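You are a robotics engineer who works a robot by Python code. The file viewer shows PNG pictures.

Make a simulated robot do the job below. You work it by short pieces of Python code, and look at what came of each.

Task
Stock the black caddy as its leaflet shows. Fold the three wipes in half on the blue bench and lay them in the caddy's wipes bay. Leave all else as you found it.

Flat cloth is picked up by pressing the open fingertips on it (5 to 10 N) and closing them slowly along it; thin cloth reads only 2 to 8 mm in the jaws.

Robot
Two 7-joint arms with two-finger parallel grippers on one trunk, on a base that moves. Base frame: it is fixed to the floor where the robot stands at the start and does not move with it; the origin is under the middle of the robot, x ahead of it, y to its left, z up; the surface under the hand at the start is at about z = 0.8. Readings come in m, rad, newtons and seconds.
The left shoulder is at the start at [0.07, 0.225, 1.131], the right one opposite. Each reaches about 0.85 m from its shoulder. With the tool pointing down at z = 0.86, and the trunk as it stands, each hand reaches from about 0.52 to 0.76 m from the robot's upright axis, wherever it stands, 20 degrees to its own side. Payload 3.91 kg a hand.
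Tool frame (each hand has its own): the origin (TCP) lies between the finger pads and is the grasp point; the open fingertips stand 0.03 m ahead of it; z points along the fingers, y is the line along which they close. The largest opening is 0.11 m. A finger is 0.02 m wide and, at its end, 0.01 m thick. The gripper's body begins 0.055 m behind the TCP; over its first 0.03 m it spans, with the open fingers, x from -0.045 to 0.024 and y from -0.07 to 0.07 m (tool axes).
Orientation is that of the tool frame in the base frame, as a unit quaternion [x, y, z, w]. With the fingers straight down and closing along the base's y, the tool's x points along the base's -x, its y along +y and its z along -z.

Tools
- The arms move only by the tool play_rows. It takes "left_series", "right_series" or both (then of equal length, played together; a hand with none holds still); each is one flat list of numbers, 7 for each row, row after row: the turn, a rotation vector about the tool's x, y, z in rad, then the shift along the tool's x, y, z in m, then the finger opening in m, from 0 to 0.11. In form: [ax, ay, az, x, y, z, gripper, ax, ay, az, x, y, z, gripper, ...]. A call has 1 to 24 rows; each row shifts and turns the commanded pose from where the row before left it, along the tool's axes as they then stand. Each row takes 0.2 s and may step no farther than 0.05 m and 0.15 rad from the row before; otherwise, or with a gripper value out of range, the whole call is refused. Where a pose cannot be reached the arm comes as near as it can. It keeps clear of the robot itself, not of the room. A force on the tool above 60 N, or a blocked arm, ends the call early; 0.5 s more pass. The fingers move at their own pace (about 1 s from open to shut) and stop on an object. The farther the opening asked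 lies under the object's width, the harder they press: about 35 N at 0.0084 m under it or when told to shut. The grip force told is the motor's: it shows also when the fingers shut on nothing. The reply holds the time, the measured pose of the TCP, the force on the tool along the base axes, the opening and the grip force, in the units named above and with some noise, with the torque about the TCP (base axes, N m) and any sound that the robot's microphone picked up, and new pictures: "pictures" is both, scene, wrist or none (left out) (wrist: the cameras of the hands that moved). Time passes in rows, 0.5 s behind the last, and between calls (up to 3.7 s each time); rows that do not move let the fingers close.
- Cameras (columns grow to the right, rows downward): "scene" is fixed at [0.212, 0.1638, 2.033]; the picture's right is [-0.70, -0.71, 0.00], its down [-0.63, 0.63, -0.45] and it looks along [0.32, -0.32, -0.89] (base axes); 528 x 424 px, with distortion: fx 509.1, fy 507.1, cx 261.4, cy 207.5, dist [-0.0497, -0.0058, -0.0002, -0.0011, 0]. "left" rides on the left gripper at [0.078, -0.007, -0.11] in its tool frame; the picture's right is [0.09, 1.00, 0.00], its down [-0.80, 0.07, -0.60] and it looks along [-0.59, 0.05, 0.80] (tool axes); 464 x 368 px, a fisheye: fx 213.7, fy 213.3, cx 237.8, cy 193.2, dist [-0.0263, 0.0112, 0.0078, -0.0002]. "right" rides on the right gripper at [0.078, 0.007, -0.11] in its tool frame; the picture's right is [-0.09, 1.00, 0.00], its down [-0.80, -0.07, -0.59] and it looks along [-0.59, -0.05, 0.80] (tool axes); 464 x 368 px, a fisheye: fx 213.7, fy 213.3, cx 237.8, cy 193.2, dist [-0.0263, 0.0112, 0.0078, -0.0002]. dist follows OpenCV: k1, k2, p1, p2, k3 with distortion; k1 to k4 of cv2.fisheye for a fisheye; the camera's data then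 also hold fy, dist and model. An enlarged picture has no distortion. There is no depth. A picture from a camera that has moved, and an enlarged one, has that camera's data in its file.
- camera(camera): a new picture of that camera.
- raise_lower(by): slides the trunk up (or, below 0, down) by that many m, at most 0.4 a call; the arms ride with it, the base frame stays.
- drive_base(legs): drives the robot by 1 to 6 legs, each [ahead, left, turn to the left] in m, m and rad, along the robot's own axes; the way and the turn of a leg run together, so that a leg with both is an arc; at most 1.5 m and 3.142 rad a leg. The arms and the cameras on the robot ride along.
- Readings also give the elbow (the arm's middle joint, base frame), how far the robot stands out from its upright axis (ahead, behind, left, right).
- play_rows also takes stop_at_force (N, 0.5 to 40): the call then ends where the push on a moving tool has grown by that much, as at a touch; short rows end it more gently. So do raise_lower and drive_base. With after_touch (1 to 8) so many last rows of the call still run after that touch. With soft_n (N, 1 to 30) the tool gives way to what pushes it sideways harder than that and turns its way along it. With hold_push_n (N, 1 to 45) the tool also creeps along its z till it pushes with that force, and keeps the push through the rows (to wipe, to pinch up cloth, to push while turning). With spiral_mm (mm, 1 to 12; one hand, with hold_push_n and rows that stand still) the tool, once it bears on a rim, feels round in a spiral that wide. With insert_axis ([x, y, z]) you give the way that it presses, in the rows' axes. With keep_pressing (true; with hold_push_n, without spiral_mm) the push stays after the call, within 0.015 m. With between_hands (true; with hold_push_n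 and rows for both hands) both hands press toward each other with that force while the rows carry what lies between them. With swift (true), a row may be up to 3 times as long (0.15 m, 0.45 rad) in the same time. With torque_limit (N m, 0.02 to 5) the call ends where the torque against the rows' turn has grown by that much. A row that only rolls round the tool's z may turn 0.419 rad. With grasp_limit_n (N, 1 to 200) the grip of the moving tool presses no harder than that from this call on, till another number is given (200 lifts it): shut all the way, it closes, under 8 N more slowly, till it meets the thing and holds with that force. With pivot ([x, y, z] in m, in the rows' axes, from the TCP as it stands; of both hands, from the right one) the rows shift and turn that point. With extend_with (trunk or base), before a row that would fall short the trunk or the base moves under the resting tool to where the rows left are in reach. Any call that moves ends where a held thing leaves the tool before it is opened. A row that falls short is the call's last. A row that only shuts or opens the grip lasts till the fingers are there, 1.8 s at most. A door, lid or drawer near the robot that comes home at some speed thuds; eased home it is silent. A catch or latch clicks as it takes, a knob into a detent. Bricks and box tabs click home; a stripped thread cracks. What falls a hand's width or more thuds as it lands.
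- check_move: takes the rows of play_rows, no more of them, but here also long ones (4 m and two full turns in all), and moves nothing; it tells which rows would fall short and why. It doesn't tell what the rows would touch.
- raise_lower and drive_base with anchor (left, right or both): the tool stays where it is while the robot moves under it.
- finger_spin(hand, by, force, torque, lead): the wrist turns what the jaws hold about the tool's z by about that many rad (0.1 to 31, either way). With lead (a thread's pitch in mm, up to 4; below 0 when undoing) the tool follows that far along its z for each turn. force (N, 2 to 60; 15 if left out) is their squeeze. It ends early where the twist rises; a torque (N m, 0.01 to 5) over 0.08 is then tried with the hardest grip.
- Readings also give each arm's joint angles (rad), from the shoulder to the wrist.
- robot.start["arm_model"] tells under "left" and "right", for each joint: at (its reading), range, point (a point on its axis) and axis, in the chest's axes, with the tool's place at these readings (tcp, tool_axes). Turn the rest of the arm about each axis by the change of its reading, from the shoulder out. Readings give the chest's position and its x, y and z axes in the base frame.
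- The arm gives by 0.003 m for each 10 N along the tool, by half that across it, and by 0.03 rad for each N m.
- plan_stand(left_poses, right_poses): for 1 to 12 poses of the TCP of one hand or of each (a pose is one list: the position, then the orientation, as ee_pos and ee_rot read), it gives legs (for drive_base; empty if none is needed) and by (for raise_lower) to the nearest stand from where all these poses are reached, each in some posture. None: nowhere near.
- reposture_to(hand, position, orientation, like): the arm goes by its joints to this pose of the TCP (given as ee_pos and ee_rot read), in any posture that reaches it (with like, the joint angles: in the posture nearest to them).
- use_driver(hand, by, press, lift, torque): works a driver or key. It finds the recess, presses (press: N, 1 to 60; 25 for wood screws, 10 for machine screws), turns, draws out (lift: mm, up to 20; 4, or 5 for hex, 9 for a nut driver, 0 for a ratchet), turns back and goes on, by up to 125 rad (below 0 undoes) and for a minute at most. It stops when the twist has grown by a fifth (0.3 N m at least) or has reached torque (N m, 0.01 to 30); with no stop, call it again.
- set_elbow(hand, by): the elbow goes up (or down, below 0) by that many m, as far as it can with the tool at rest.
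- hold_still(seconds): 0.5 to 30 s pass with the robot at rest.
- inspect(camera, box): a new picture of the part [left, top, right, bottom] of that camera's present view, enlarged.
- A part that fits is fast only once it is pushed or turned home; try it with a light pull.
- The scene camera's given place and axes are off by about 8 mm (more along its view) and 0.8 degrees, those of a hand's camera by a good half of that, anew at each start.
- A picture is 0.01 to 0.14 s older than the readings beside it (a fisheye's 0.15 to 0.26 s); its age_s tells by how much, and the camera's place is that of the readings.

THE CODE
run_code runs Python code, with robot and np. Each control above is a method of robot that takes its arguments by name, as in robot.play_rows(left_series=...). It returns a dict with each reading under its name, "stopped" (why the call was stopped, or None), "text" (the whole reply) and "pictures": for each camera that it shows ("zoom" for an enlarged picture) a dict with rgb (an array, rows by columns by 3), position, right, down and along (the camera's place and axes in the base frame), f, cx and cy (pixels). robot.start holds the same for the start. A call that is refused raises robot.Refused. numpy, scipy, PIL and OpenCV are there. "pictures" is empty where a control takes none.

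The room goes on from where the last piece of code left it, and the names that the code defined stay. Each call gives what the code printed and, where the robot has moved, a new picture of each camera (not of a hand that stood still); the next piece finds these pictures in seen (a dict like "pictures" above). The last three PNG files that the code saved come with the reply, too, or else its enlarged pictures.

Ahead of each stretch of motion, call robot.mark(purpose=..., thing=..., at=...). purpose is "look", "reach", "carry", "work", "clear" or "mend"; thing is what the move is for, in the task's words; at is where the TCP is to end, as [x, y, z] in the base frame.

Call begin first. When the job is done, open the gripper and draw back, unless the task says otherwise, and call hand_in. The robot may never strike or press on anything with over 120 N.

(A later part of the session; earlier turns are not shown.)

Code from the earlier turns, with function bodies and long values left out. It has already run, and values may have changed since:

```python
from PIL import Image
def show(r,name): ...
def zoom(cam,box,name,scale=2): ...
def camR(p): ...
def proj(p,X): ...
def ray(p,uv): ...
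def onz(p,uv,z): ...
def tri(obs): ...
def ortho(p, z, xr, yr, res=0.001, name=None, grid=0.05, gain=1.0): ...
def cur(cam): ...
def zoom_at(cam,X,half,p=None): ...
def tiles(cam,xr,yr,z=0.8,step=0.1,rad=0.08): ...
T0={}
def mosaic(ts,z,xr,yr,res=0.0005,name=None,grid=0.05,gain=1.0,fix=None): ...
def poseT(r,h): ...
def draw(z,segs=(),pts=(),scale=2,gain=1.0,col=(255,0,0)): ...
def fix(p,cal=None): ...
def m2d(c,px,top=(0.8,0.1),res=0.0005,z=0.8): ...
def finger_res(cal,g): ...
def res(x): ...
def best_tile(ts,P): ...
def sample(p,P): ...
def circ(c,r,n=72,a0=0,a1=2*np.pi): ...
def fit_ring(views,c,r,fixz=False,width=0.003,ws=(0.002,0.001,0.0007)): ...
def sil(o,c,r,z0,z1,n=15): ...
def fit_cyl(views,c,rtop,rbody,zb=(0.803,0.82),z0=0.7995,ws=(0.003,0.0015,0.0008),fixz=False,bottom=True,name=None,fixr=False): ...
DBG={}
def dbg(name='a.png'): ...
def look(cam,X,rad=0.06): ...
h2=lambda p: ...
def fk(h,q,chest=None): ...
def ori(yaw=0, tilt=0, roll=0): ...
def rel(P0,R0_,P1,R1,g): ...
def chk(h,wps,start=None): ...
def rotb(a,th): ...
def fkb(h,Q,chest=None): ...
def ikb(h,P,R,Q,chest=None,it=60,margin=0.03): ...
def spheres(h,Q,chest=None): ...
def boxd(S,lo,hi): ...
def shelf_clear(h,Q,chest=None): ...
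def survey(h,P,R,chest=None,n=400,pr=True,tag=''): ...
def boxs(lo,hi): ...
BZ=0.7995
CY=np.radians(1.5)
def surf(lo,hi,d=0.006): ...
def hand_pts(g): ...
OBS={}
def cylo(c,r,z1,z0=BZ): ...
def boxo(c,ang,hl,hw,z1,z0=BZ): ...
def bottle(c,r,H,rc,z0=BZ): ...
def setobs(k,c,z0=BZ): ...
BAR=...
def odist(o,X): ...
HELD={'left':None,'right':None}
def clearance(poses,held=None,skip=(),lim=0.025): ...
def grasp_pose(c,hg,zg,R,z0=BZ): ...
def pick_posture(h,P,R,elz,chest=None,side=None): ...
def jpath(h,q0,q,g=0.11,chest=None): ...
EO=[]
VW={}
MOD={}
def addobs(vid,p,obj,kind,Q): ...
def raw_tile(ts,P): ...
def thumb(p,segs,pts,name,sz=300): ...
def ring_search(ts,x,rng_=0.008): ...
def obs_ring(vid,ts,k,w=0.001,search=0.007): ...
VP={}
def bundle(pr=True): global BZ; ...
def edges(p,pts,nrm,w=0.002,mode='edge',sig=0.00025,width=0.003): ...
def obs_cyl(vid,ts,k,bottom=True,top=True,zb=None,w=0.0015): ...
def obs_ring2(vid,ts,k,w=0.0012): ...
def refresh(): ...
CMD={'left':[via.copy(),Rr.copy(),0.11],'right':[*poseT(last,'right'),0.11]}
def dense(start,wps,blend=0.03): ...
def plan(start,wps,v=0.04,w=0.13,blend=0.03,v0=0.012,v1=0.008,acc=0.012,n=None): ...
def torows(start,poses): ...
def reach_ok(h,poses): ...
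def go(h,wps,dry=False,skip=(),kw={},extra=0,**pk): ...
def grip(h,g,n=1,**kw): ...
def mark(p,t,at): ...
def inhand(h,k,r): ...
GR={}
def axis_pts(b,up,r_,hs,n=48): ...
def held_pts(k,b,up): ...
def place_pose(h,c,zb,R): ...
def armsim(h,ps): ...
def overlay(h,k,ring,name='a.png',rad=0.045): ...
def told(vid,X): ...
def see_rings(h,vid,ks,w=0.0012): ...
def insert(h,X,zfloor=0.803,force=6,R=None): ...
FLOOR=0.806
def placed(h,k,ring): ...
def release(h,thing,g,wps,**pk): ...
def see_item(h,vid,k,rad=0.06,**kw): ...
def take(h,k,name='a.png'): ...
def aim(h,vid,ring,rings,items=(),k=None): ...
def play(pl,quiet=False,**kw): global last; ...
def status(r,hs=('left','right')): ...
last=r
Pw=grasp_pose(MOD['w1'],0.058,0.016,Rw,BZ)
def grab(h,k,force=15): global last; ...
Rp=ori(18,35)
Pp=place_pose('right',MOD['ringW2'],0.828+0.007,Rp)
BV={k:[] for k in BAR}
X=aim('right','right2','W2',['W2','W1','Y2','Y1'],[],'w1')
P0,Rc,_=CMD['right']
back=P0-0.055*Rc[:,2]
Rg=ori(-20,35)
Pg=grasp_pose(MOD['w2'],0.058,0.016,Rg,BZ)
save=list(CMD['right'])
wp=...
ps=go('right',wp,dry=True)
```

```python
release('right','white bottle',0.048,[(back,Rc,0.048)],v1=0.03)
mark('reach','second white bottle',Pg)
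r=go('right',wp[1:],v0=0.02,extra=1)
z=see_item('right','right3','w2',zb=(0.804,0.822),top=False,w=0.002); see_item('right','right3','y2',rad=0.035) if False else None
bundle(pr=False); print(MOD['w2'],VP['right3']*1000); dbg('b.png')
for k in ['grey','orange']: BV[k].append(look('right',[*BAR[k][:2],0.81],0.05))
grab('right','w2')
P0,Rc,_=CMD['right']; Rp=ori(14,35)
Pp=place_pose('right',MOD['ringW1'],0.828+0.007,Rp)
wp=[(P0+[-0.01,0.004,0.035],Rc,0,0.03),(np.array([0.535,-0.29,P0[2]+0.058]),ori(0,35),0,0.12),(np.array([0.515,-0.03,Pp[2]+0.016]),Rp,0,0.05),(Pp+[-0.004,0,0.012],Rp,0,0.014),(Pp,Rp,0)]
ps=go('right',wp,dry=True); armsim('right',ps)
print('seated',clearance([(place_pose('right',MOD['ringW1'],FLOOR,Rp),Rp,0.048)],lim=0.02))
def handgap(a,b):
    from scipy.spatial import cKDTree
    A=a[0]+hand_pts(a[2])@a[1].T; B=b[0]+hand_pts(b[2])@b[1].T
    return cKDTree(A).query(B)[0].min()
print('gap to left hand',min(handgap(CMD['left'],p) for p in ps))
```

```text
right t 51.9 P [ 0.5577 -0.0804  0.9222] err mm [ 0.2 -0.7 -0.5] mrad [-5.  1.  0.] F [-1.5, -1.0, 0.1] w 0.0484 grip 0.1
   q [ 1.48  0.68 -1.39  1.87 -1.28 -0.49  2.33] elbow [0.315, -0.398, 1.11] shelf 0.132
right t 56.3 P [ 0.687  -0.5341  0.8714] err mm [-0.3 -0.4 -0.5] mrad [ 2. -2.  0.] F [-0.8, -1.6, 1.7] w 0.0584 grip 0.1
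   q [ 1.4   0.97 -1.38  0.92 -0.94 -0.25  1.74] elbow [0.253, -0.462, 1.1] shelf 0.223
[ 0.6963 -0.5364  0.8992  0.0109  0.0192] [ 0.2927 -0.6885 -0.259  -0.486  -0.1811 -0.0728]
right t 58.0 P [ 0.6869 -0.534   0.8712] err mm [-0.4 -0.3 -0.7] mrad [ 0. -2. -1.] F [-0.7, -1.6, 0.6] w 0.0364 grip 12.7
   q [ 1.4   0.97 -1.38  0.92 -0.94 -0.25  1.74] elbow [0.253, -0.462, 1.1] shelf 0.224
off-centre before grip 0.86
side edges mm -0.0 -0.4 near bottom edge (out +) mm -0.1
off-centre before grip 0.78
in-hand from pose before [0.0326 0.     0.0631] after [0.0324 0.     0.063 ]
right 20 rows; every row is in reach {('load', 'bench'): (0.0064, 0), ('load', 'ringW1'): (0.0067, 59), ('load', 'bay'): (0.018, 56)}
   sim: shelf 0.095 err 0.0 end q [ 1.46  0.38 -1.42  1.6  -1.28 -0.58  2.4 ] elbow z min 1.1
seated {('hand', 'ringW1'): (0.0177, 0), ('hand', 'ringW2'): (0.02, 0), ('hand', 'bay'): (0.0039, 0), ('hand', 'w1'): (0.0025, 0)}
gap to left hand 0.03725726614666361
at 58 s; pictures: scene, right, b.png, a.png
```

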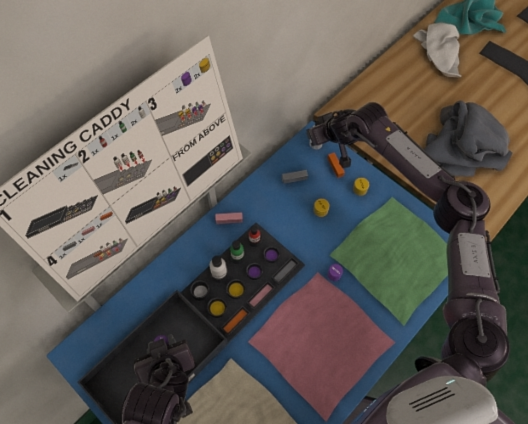

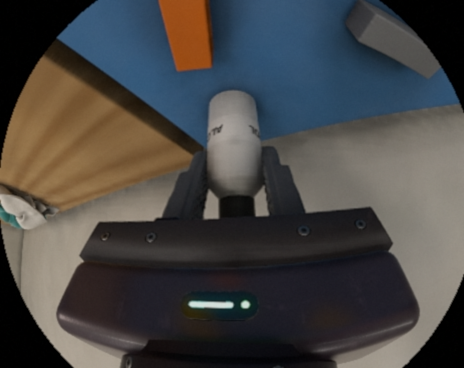

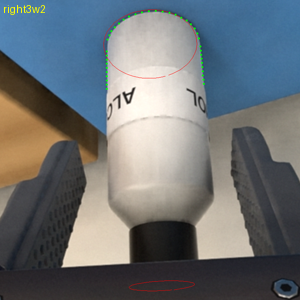

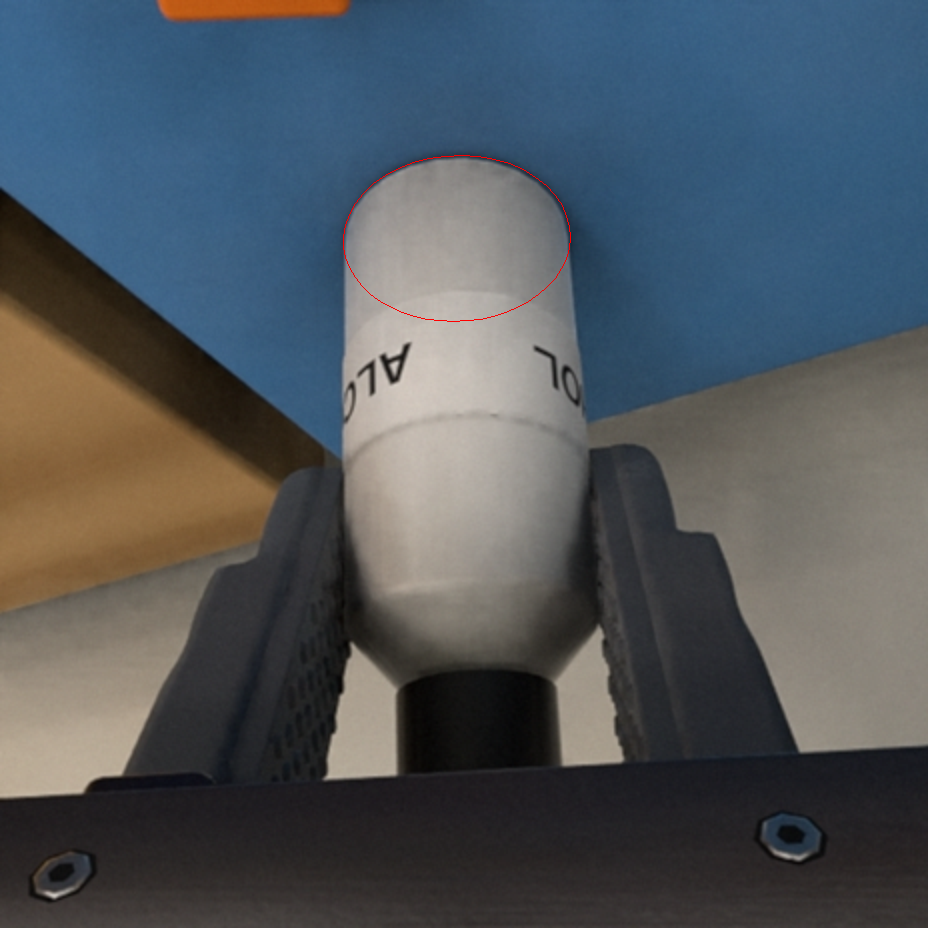

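```python
for yaw in (-4,0,4,8,14):
    R_=ori(yaw,35); Pq=place_pose('right',MOD['ringW1'],FLOOR,R_)
    print(yaw,clearance([(Pq,R_,0.047)],lim=0.012))
Rp=ori(2,35); Pp=place_pose('right',MOD['ringW1'],0.828+0.007,Rp)
wp=[(P0+[-0.01,0.004,0.035],Rc,0,0.03),(np.array([0.535,-0.29,P0[2]+0.058]),ori(-5,35),0,0.12),(np.array([0.515,-0.02,Pp[2]+0.016]),Rp,0,0.05),(Pp+[-0.004,0,0.012],Rp,0,0.014),(Pp,Rp,0)]
ps=go('right',wp,dry=True); armsim('right',ps)
print('gap to left hand',min(handgap(CMD['left'],p) for p in ps))
print(clearance([(p[0],p[1],0.038) for p in plan(CMD['right'],wp,n=60)],HELD['right'],lim=0.02))
```

```text
-4 {('hand', 'bay'): (0.0036, 0), ('hand', 'w1'): (0.0055, 0)}
0 {('hand', 'bay'): (0.0035, 0), ('hand', 'w1'): (0.0052, 0)}
4 {('hand', 'bay'): (0.0036, 0), ('hand', 'w1'): (0.0047, 0)}
8 {('hand', 'bay'): (0.0038, 0), ('hand', 'w1'): (0.0043, 0)}
14 {('hand', 'bay'): (0.0043, 0), ('hand', 'w1'): (0.003, 0)}
right 20 rows; every row is in reach {('load', 'bench'): (0.0065, 0), ('load', 'ringW1'): (0.0067, 59), ('load', 'bay'): (0.018, 58)}
   sim: shelf 0.103 err 0.0008 end q [ 1.65  0.27 -1.66  1.56 -1.3  -0.5   2.77] elbow z min 1.11
gap to left hand 0.020184206995731105
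{('load', 'bench'): (0.0065, 0), ('load', 'ringW1'): (0.0067, 59), ('hand', 'w1'): (0.0166, 59), ('load', 'bay'): (0.018, 58)}
at 58 s; pictures: scene
```

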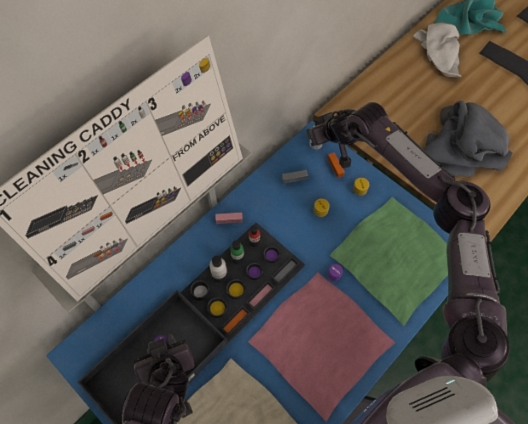

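```python
def go(h,wps,dry=False,skip=(),kw={},extra=0,**pk):
    ps=plan(CMD[h],wps,**pk); ps+= [ps[-1]]*extra
    if dry:
        fine=plan(CMD[h],wps,**{**pk,'n':60}); w=last[h+'_gripper_width']
        if HELD[h] is not None: fine=[(a,b,max(g,w)) for a,b,g in fine]
        o='left' if h=='right' else 'right'
        print(h,len(ps),'rows;',reach_ok(h,ps),clearance(fine,HELD[h],skip,lim=0.02),'other hand %.3f'%min(handgap(CMD[o],p) for p in ps)); armsim(h,ps); return ps
    return play({h:ps},**kw)
Rp=ori(8,35); Pp=place_pose('right',MOD['ringW1'],0.828+0.007,Rp)
wp=[(P0+[-0.01,0.004,0.035],Rc,0,0.03),(np.array([0.535,-0.29,P0[2]+0.058]),ori(-2,35),0,0.12),(np.array([0.52,-0.028,Pp[2]+0.016]),Rp,0,0.05),(Pp+[-0.004,0,0.012],Rp,0,0.014),(Pp,Rp,0)]
ps=go('right',wp,dry=True)
mark('carry','second white bottle',place_pose('right',MOD['ringW1'],FLOOR,Rp))
r=go('right',wp,extra=2)
X=aim('right','right4','W1',['W1','Y2','Y1','P1'],[],'w2')
```

```text
right 19 rows; every row is in reach {('load', 'bench'): (0.0064, 0), ('hand', 'w1'): (0.0166, 59), ('load', 'ringW1'): (0.0067, 59), ('load', 'bay'): (0.0181, 57)} other hand 0.029
   sim: shelf 0.099 err 0.0 end q [ 1.55  0.34 -1.53  1.58 -1.29 -0.56  2.58] elbow z min 1.11
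right t 63.0 P [ 0.5845 -0.0044  0.9047] err mm [-0.7 -0.9 -0.5] mrad [1. 4. 3.] F [-1.7, -2.6, 2.7] w 0.0364 grip 12.1
   q [ 1.7   0.33 -1.72  1.62 -1.2  -0.44  2.68] elbow [0.358, -0.303, 1.163] shelf 0.110
view corr [-0.2  0.6 -0.1  0.5  0.1  0.1] ring [ 0.5946 -0.0029  0.8283] to go mm [ 0.91  0.13 -6.19] axis [0.0057 0.0004 1.    ]
at 63 s; pictures: scene, right, b.png, a.png
```

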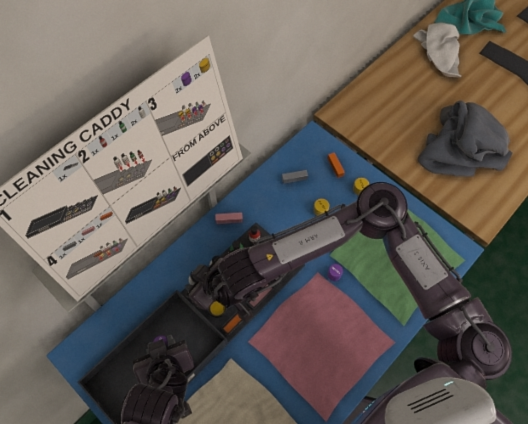

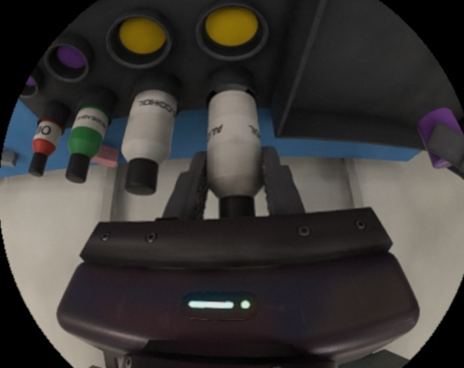

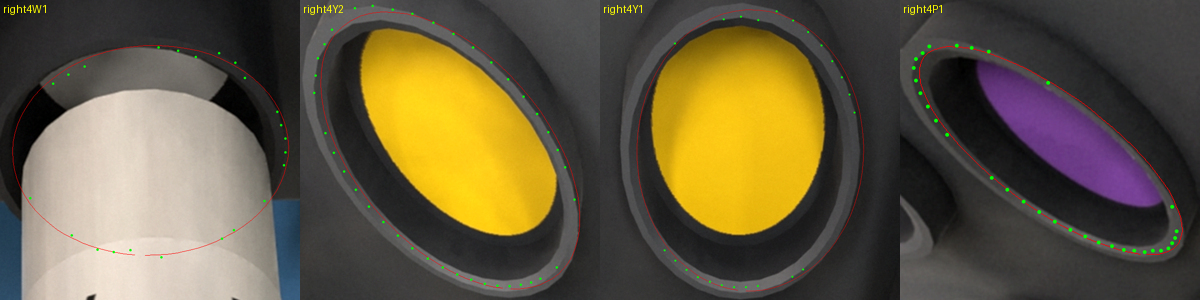

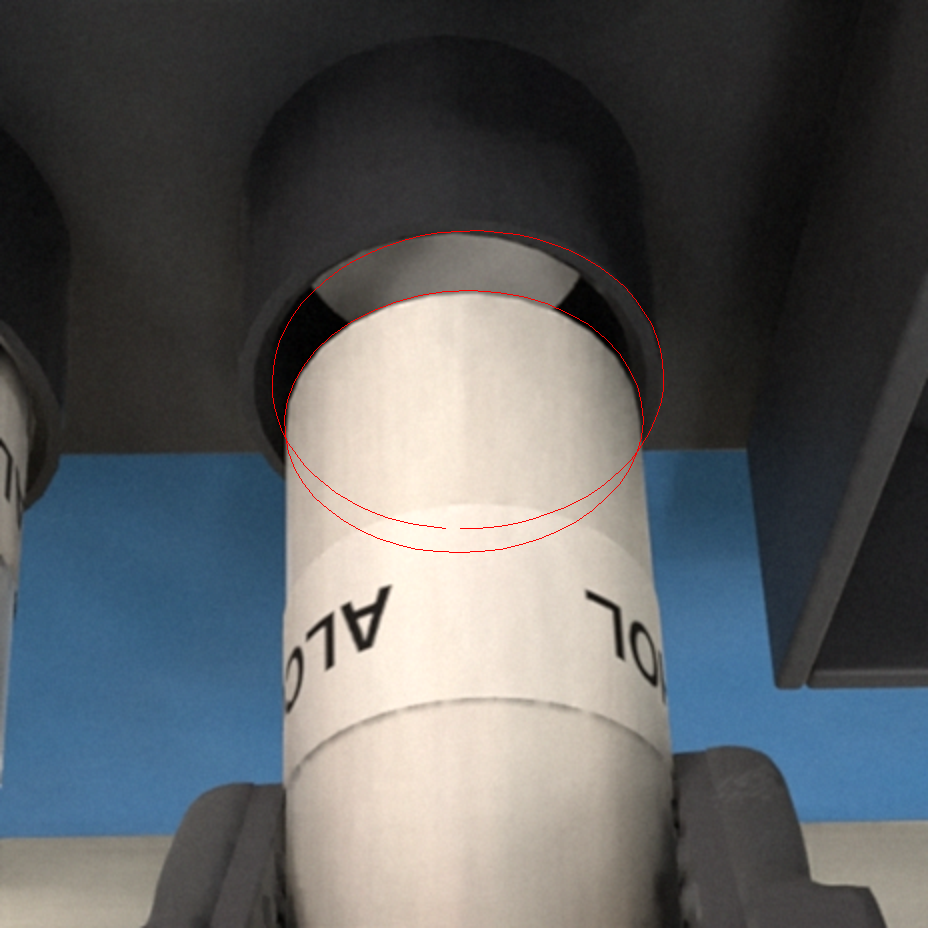

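```python
EO[:]=[e for e in EO if e[0]!='right4']
Z4={k:look('right',MOD['ring'+k][:3],0.034) for k in ['Y2','Y1','P1','W1']}
for k in ['Y2','Y1','P1']: print(k,obs_ring('right4',[Z4[k]],k,search=0.004)*1000)
dbg('b.png')
# caddy check: same scene region as at the start
tn=tiles('scene',(0.45,0.75),(-0.05,0.4),step=0.15,rad=0.09)
for t_ in tn: t_['cam']='scene'
A=mosaic(T0['scene'],0.842,(0.44,0.66),(-0.05,0.36),res=0.0004,fix=fix); B=mosaic(tn,0.842,(0.44,0.66),(-0.05,0.36),res=0.0004,fix=fix)
Image.fromarray(np.clip(np.vstack([A,B])*2.5,0,255).astype(np.uint8)).save('a.png')
x=MOD['ringY1']; print('scene Y1',fit_ring([[look('scene',x[:3],0.05)]],x[:3],x[3],fixz=True)[0]-x[:3])
```

```text
Y2 [-0.39   -0.9218 -0.1884]
Y1 [-0.7063 -1.9822 -0.0984]
P1 [ 0.4768 -1.8875  0.0917]
scene Y1 [-0.0008  0.0001  0.    ]
at 63 s; pictures: b.png, a.png
```

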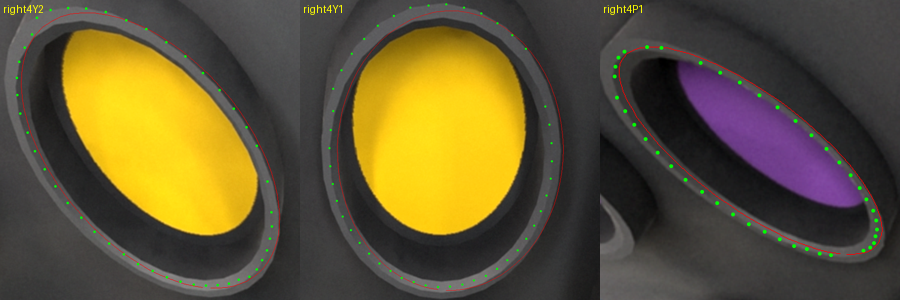

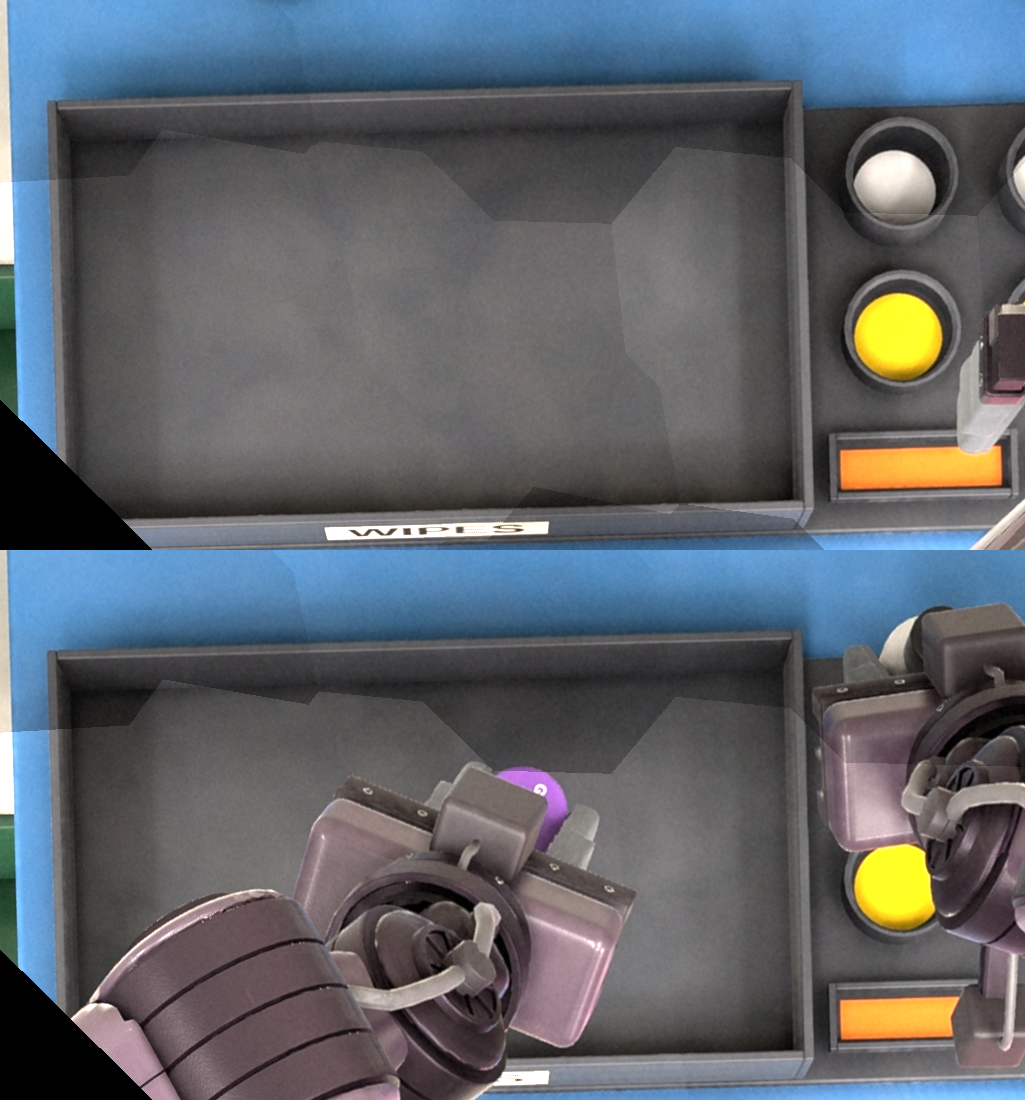

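```python
r=robot.hold_still(seconds=0.5); last=r; status(r,['right'])
EO[:]=[e for e in EO if e[0]!='right4']; VW.pop('right4'); VP.pop('right4')
Z4={k:look('right',MOD['ring'+k][:3],0.034) for k in ['Y2','Y1','P1','W1']}
for k in ['Y2','Y1','P1']: print(k,obs_ring('right4',[Z4[k]],k,search=0.004)*1000)
dbg('b.png'); z=overlay('right','w2','W1')
```

```text
right t 63.5 P [ 0.5846 -0.0043  0.9047] err mm [-0.6 -0.8 -0.5] mrad [1. 6. 2.] F [-1.5, -2.6, 2.8] w 0.0364 grip 12.3
   q [ 1.7   0.33 -1.72  1.62 -1.2  -0.44  2.68] elbow [0.358, -0.303, 1.163] shelf 0.110
Y2 [ 0.5618  0.3592 -0.0671]
Y1 [ 0.2822 -0.2869  0.0348]
P1 [ 0.7335 -0.3072 -0.3756]
at 64 s; pictures: scene, b.png, a.png
```

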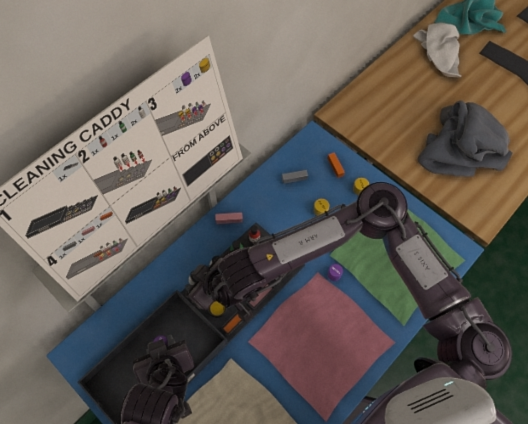

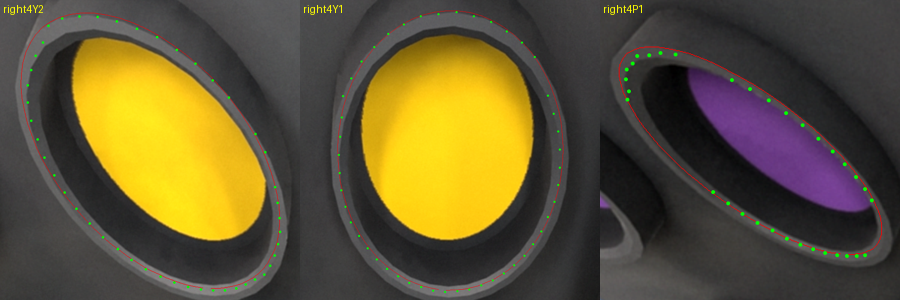

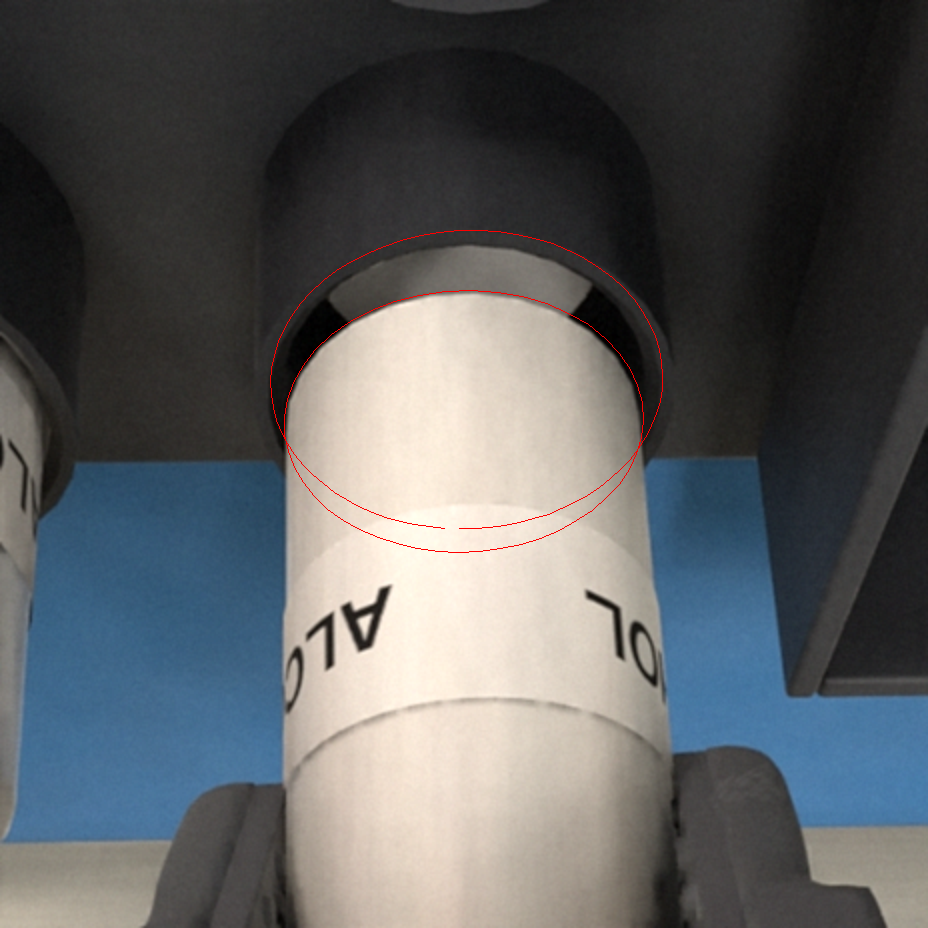

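```python
bundle(pr=False); X=told('right4',MOD['ringW1'][:3]); P,R=poseT(last,'right'); print(X,(X-P-R@GR['right'][0])*1000)
X=X+[-0.0003,0.0001,0]
b=insert('right',X)
z=overlay('right','w2','W1')
```

```text
[ 0.595  -0.0023  0.8282] [ 1.431   0.5614 -6.2079]
right t 65.5 P [ 0.5854 -0.0032  0.8771] err mm [-0.9 -0.4  3.4] mrad [ 2. -4.  1.] F [0.1, -2.9, 6.8] w 0.0364 grip 12.6
   q [ 1.65  0.32 -1.74  1.61 -1.14 -0.48  2.65] elbow [0.36, -0.301, 1.148] shelf 0.108
base of the item at [ 0.5951 -0.0017  0.807 ] off [0.4 0.5]
at 66 s; pictures: scene, right, a.png
```

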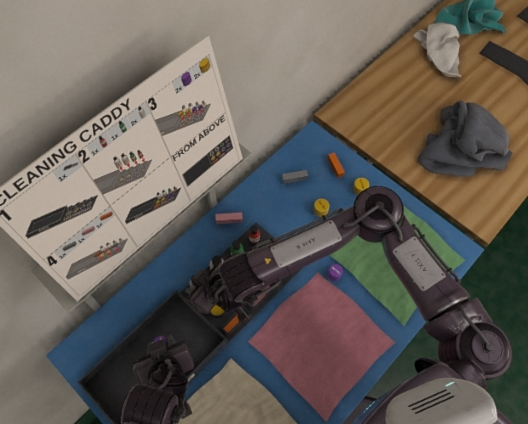

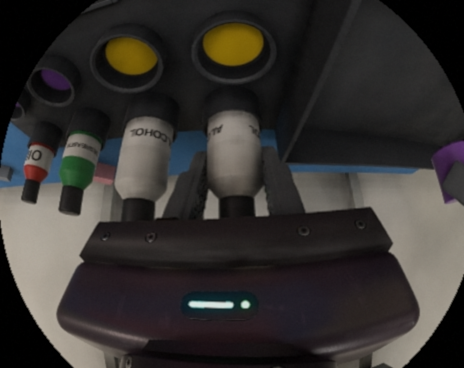

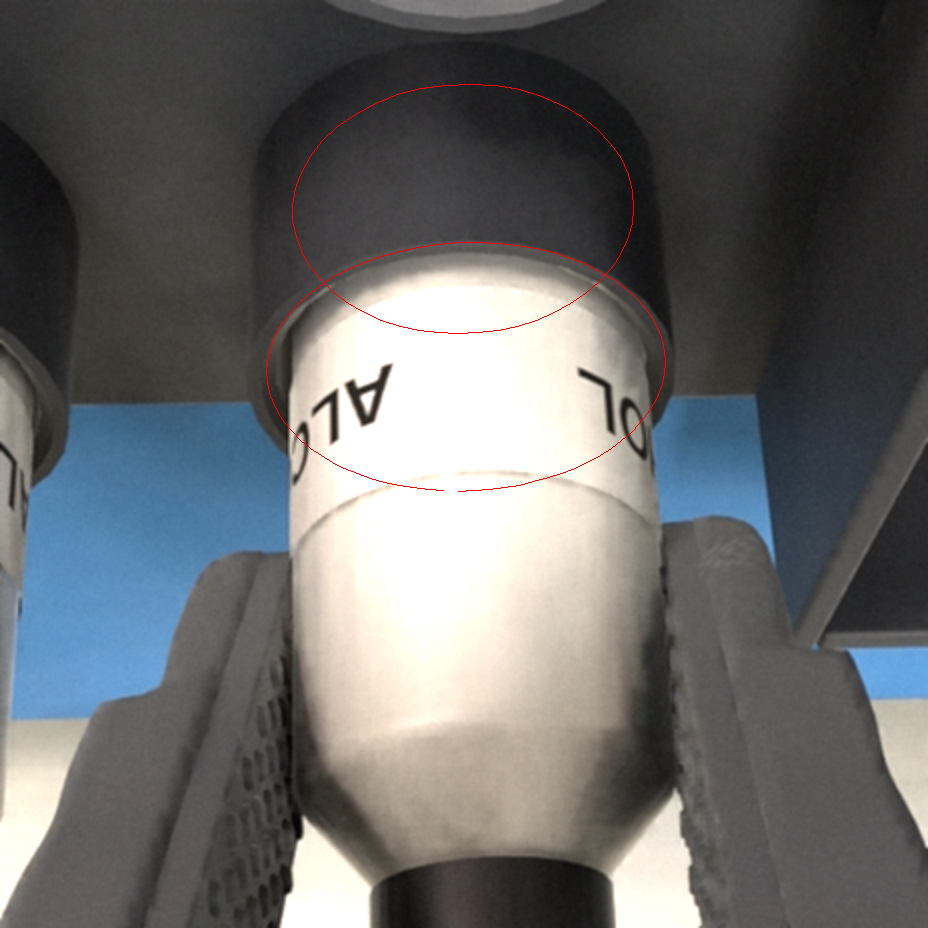

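```python
placed('right','w2','W1'); refresh()
for yaw in (15,25,35,45):
  for tilt in (28,35):
    R_=ori(yaw,tilt); Pq=grasp_pose(MOD['ringY1'],0.025,0.024,R_,FLOOR)
    print(yaw,tilt,clearance([(Pq,R_,0.05)],lim=0.012),'gap %.3f'%handgap(CMD['left'],(Pq+[0,0,0.02],R_,0.05))); armsim('right',[(Pq+[0,0,0.02],R_,0)]*3)
```

```text
15 28 {('hand', 'ringY1'): (0.0031, 0), ('hand', 'ringY2'): (0.0057, 0), ('hand', 'bay'): (0.0001, 0)} gap 0.027
   sim: shelf 0.14 err 0.0 end q [ 1.65  0.4  -1.72  1.77 -1.21 -0.39  2.65] elbow z min 1.15
15 35 {('hand', 'ringY1'): (0.0024, 0), ('hand', 'ringY2'): (0.0058, 0), ('hand', 'bay'): (0.0001, 0)} gap 0.034
   sim: shelf 0.16 err 0.0 end q [ 1.65  0.43 -1.76  1.87 -1.13 -0.53  2.66] elbow z min 1.15
25 28 {('hand', 'ringY1'): (0.0031, 0), ('hand', 'ringY2'): (0.0076, 0), ('hand', 'bay'): (0.0002, 0)} gap 0.035
   sim: shelf 0.137 err 0.0 end q [ 1.66  0.46 -1.74  1.8  -1.11 -0.33  2.43] elbow z min 1.15
25 35 {('hand', 'ringY1'): (0.0024, 0), ('hand', 'ringY2'): (0.0082, 0), ('hand', 'bay'): (0.0002, 0)} gap 0.044
   sim: shelf 0.157 err 0.0 end q [ 1.65  0.52 -1.78  1.9  -1.   -0.47  2.41] elbow z min 1.15
35 28 {('hand', 'ringY1'): (0.0031, 0), ('hand', 'ringY2'): (0.0114, 0), ('hand', 'bay'): (0.0013, 0)} gap 0.045
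   sim: shelf 0.132 err 0.0 end q [ 1.68  0.51 -1.76  1.81 -1.02 -0.25  2.21] elbow z min 1.15
35 35 {('hand', 'ringY1'): (0.0024, 0), ('hand', 'ringY2'): (0.0115, 0), ('hand', 'bay'): (0.0013, 0)} gap 0.056
   sim: shelf 0.151 err 0.0 end q [ 1.66  0.59 -1.8   1.9  -0.88 -0.36  2.17] elbow z min 1.15
45 28 {('hand', 'ringW1'): (0.0105, 0), ('hand', 'ringY1'): (0.0031, 0), ('hand', 'bay'): (0.0036, 0)} gap 0.056
   sim: shelf 0.124 err 0.0 end q [ 1.69  0.55 -1.78  1.79 -0.96 -0.15  2.  ] elbow z min 1.16
45 35 {('hand', 'ringW1'): (0.0109, 0), ('hand', 'ringY1'): (0.0024, 0), ('hand', 'bay'): (0.0036, 0)} gap 0.065
   sim: shelf 0.143 err 0.0 end q [ 1.66  0.64 -1.82  1.88 -0.8  -0.24  1.95] elbow z min 1.15
at 66 s; pictures: none, as the robot has not moved
```

```python
P0,Rc,_=CMD['right']; P1=P0+[0,0,0.003]; back=P1-0.058*Rc[:,2]
mark('clear','second white bottle',back)
play({'right':[(P1,Rc,0),(P1,Rc,0.047)]+plan((P1,Rc,0.047),[(back,Rc,0.047)],v1=0.03)})
Rg=ori(20,30); Pg=grasp_pose(MOD['y1'],0.025,0.024,Rg,BZ)
wp=[(np.array([0.515,-0.08,0.93]),ori(12,33),0.05,0.05),(Pg+[-0.032,0.0,0.062],Rg,0.06,0.05),(Pg,Rg,0.06)]
ps=go('right',wp,dry=True)
```

```text
right t 67.3 P [ 0.5523 -0.0079  0.9243] err mm [-1.1 -0.4  0.1] mrad [ 2. -2.  2.] F [-2.1, -1.3, 2.5] w 0.0474 grip 0.0
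   q [ 1.72  0.37 -1.66  1.76 -1.3  -0.45  2.78] elbow [0.354, -0.314, 1.169] shelf 0.141
right 15 rows; every row is in reach {('hand', 'w1'): (0.0133, 4), ('hand', 'w2'): (0.0159, 1), ('hand', 'y1'): (0.0081, 53), ('hand', 'bench'): (0.0163, 59)} other hand 0.047
   sim: shelf 0.143 err 0.0 end q [ 1.59  1.42 -1.77  1.77 -0.87 -0.02  1.55] elbow z min 1.13
at 67 s; pictures: scene, right
```

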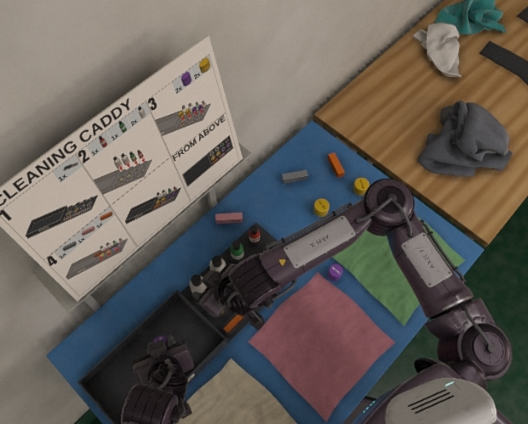

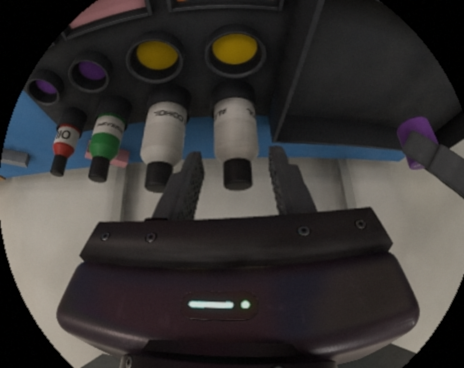

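```python
wp=[(np.array([0.505,-0.045,0.935]),ori(12,33),0.05,0.05),(Pg+[-0.035,-0.006,0.06],Rg,0.06,0.04),(Pg,Rg,0.06)]
ps=go('right',wp,dry=True)
mark('reach','yellow tin',Pg)
r=go('right',wp,extra=2)
for k in ['grey','orange','pink']: BV[k].append(look('right',[*BAR[k][:2],0.81],0.05))
grab('right','y1')
P0,Rc,_=CMD['right']; Rp=ori(50,30)
Pp=place_pose('right',MOD['ringY1'],0.8184+0.007,Rp)
wp=[(P0+[-0.006,0.004,0.035],Rc,0,0.03),(np.array([0.49,-0.2,P0[2]+0.05]),ori(35,30),0,0.1),(Pp+[-0.018,-0.035,0.02],Rp,0,0.03),(Pp,Rp,0)]
ps=go('right',wp,dry=True)
print('seated',clearance([(place_pose('right',MOD['ringY1'],FLOOR,Rp),Rp,0.05)],lim=0.02))
```

```text
right 15 rows; every row is in reach {('hand', 'w1'): (0.0195, 1), ('hand', 'w2'): (0.0178, 0), ('hand', 'y1'): (0.0089, 54), ('hand', 'bench'): (0.0163, 59)} other hand 0.043
   sim: shelf 0.148 err 0.0 end q [ 1.58  1.42 -1.76  1.77 -0.87 -0.02  1.55] elbow z min 1.13
right t 71.4 P [ 0.5292 -0.3909  0.8464] err mm [-0.4 -0.7 -0.4] mrad [-2.  4. -4.] F [-2.5, -2.7, 0.1] w 0.0594 grip 0.1
   q [ 1.63  1.42 -1.81  1.79 -0.87 -0.04  1.57] elbow [0.133, -0.519, 1.129] shelf 0.240
right t 73.2 P [ 0.5289 -0.3908  0.847 ] err mm [-0.7 -0.6  0.2] mrad [-2.  4. -2.] F [-1.8, -2.9, 1.6] w 0.0384 grip 13.1
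   q [ 1.63  1.43 -1.81  1.79 -0.87 -0.04  1.57] elbow [0.133, -0.519, 1.129] shelf 0.241
off-centre before grip 0.41
side edges mm -0.2 -0.2 near bottom edge (out +) mm 0.5
off-centre before grip 0.6
in-hand from pose before [0.0116 0.     0.0457] after [0.0117 0.     0.0463]
right 14 rows; every row is in reach {('hand', 'bench'): (0.0192, 0), ('load', 'bench'): (0.0042, 0), ('load', 'ringY1'): (0.0069, 59), ('load', 'ringY2'): (0.0167, 52), ('hand', 'bay'): (0.0116, 59), ('hand', 'w2'): (0.0144, 59), ('load', 'ringW1'): (0.0178, 59), ('load', 'bay'): (0.0173, 59)} other hand 0.064
   sim: shelf 0.124 err 0.0 end q [ 1.63  0.6  -1.74  1.8  -0.93 -0.15  1.86] elbow z min 1.13
seated {('hand', 'ringW1'): (0.0089, 0), ('hand', 'ringY1'): (0.0032, 0), ('hand', 'ringY2'): (0.0175, 0), ('hand', 'slotorange'): (0.0135, 0), ('hand', 'bay'): (0.0059, 0), ('hand', 'w1'): (0.012, 0), ('hand', 'w2'): (0.0122, 0)}
at 73 s; pictures: scene, right, a.png
```

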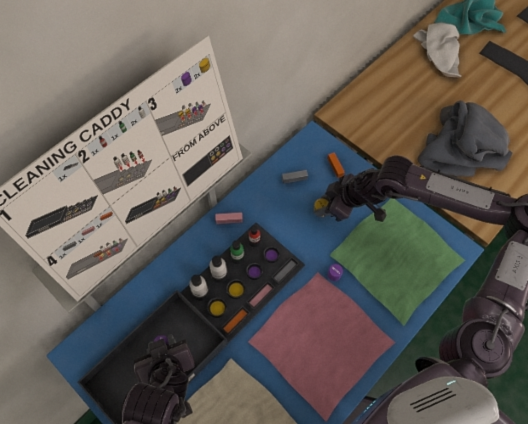

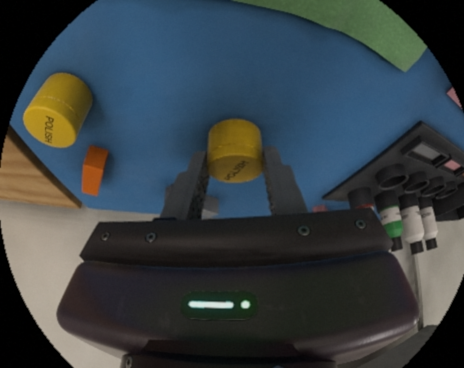

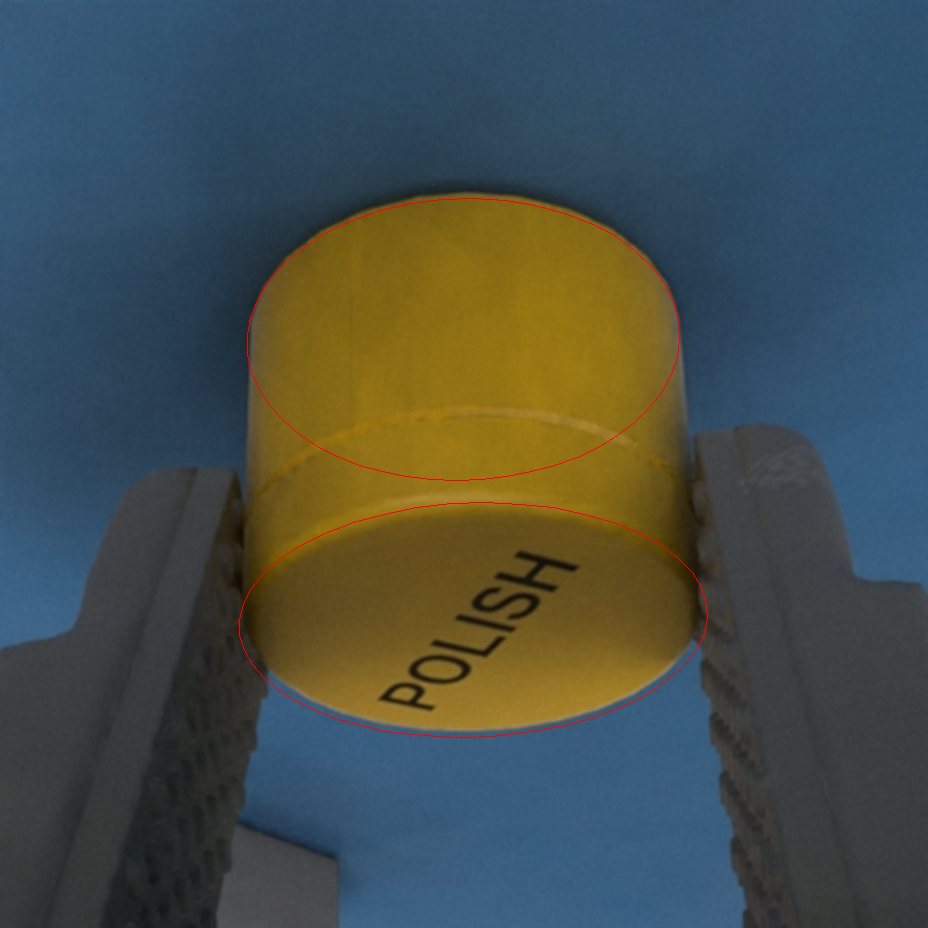

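```python
def nudge(h,d):
    b,up=GR[h]; v=b-np.array([0.078,0,-0.11]); v[1]=0; v/=np.linalg.norm(v); n=np.array([v[2],0,-v[0]]); GR[h]=(b+d*n,up)
nudge('right',0.00045)
Pp=place_pose('right',MOD['ringY1'],0.8184+0.007,Rp)
wp[-2]=(Pp+[-0.018,-0.035,0.02],Rp,0,0.03); wp[-1]=(Pp,Rp,0)
mark('carry','yellow tin',place_pose('right',MOD['ringY1'],FLOOR,Rp))
r=go('right',wp,extra=3)
X=aim('right','right5','Y1',['Y1','Y2'],[],'y1')
```

```text
right t 77.3 P [ 0.5257 -0.0149  0.8714] err mm [-0.4 -1.  -0.3] mrad [ 4. -1.  0.] F [-0.3, -2.5, 0.5] w 0.0384 grip 13.0
   q [ 1.66  0.6  -1.76  1.82 -0.91 -0.14  1.88] elbow [0.328, -0.379, 1.148] shelf 0.127
view corr [-0.2  0.2 -0.1  0.1  0.1  0.2] ring [ 0.5343 -0.0044  0.8183] to go mm [ 0.33  0.56 -6.89] axis [-0.0035 -0.0079  1.    ]
at 77 s; pictures: scene, right, b.png, a.png
```

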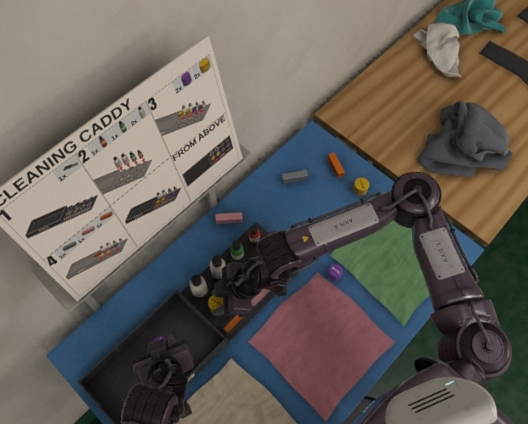

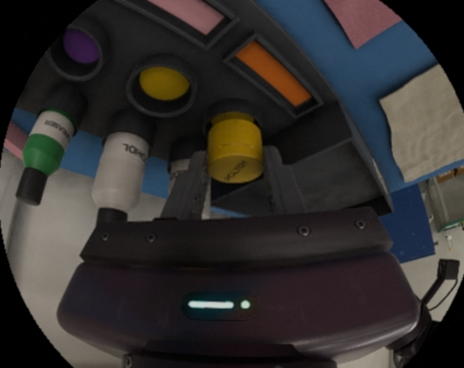

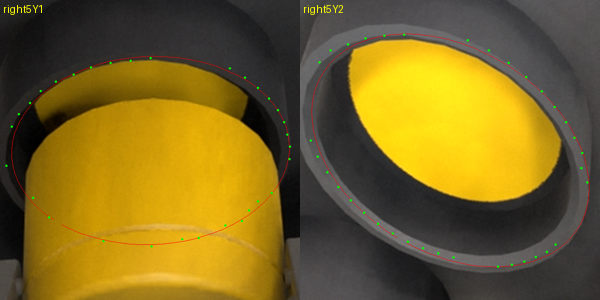

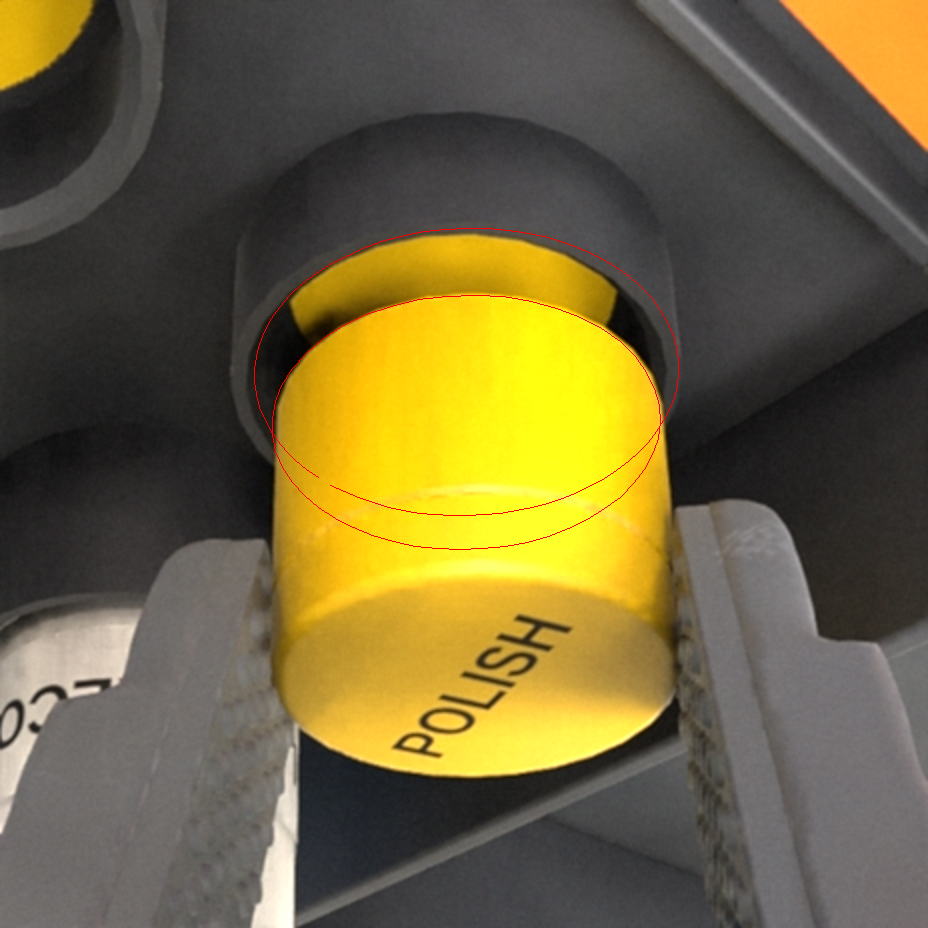

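```python
def rest(h,s=0.6):
    global last
    last=robot.hold_still(seconds=s); status(last,[h])
def aim(h,vid,ring,rings,k):
    EO[:]=[e for e in EO if e[0]!=vid]; VW.pop(vid,None); VP.pop(vid,None)
    for q in rings: print(q,(obs_ring(vid,[look(h,MOD['ring'+q][:3],0.034)],q,search=0.003)*1000).round(1),end='; ')
    bundle(pr=False); dbg('b.png')
    X=told(vid,MOD['ring'+ring][:3]); P,R=poseT(last,h); b=P+R@GR[h][0]
    print('view corr',(VP[vid]*1000).round(1),'ring',X,'to go mm',((X-b)*1000).round(2),'axis',R@GR[h][1]); overlay(h,k,ring); return X
rest('right')
X=aim('right','right5','Y1',['Y2'],'y1')
```

```text
right t 77.9 P [ 0.5256 -0.0149  0.8714] err mm [-0.5 -1.  -0.3] mrad [ 4. -1.  0.] F [-0.5, -2.6, 0.6] w 0.0384 grip 13.3
   q [ 1.66  0.6  -1.76  1.82 -0.91 -0.14  1.88] elbow [0.328, -0.378, 1.148] shelf 0.127
Y2 [-1.   0.2 -0.1]; view corr [-0.5 -0.3 -0.3 -0.3  0.4  0. ] ring [ 0.5337 -0.004   0.818 ] to go mm [-0.19  0.91 -7.18] axis [-0.0035 -0.0079  1.    ]
at 78 s; pictures: scene, b.png, a.png
```

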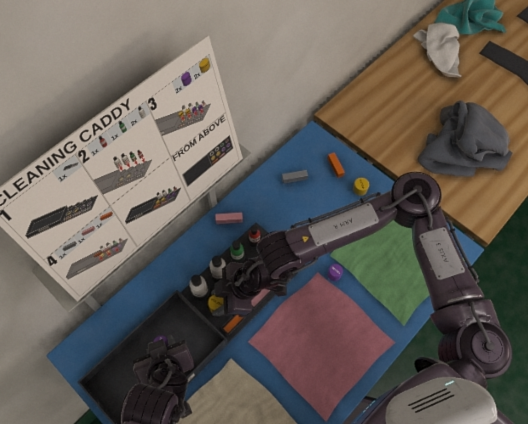

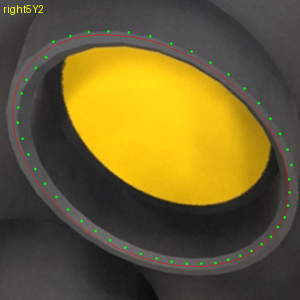

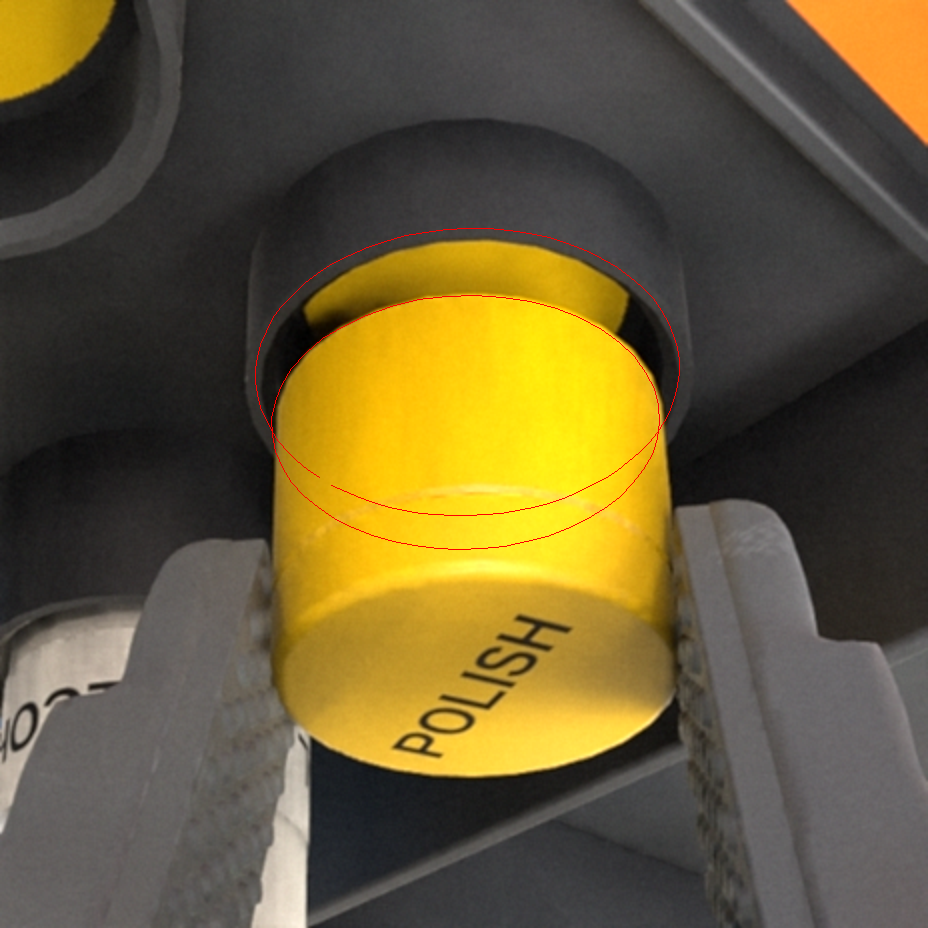

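```python
EO[:]=[e for e in EO if e[0]!='right5']; VW.pop('right5'); VP.pop('right5'); bundle(pr=False)
X=MOD['ringY1'][:3]+[-0.0002,0,0]
b=insert('right',X,zfloor=0.805)
z=overlay('right','y1','Y1')
```

```text
right t 79.9 P [ 0.5261 -0.0141  0.853 ] err mm [-0.2 -1.   0. ] mrad [ 4. -1.  0.] F [1.0, 0.3, 2.3] w 0.0384 grip 12.8
   q [ 1.62  0.59 -1.78  1.8  -0.88 -0.17  1.86] elbow [0.329, -0.377, 1.138] shelf 0.128
    ["stopped in row 6 (right hand): the force on the tool changed by as much as was asked; the commanded pose now lies on the row's line, as far along as the tool got"]
base of the item at [ 0.5344 -0.0041  0.8068] off [ 0.3 -0. ]
at 80 s; pictures: scene, right, a.png
```

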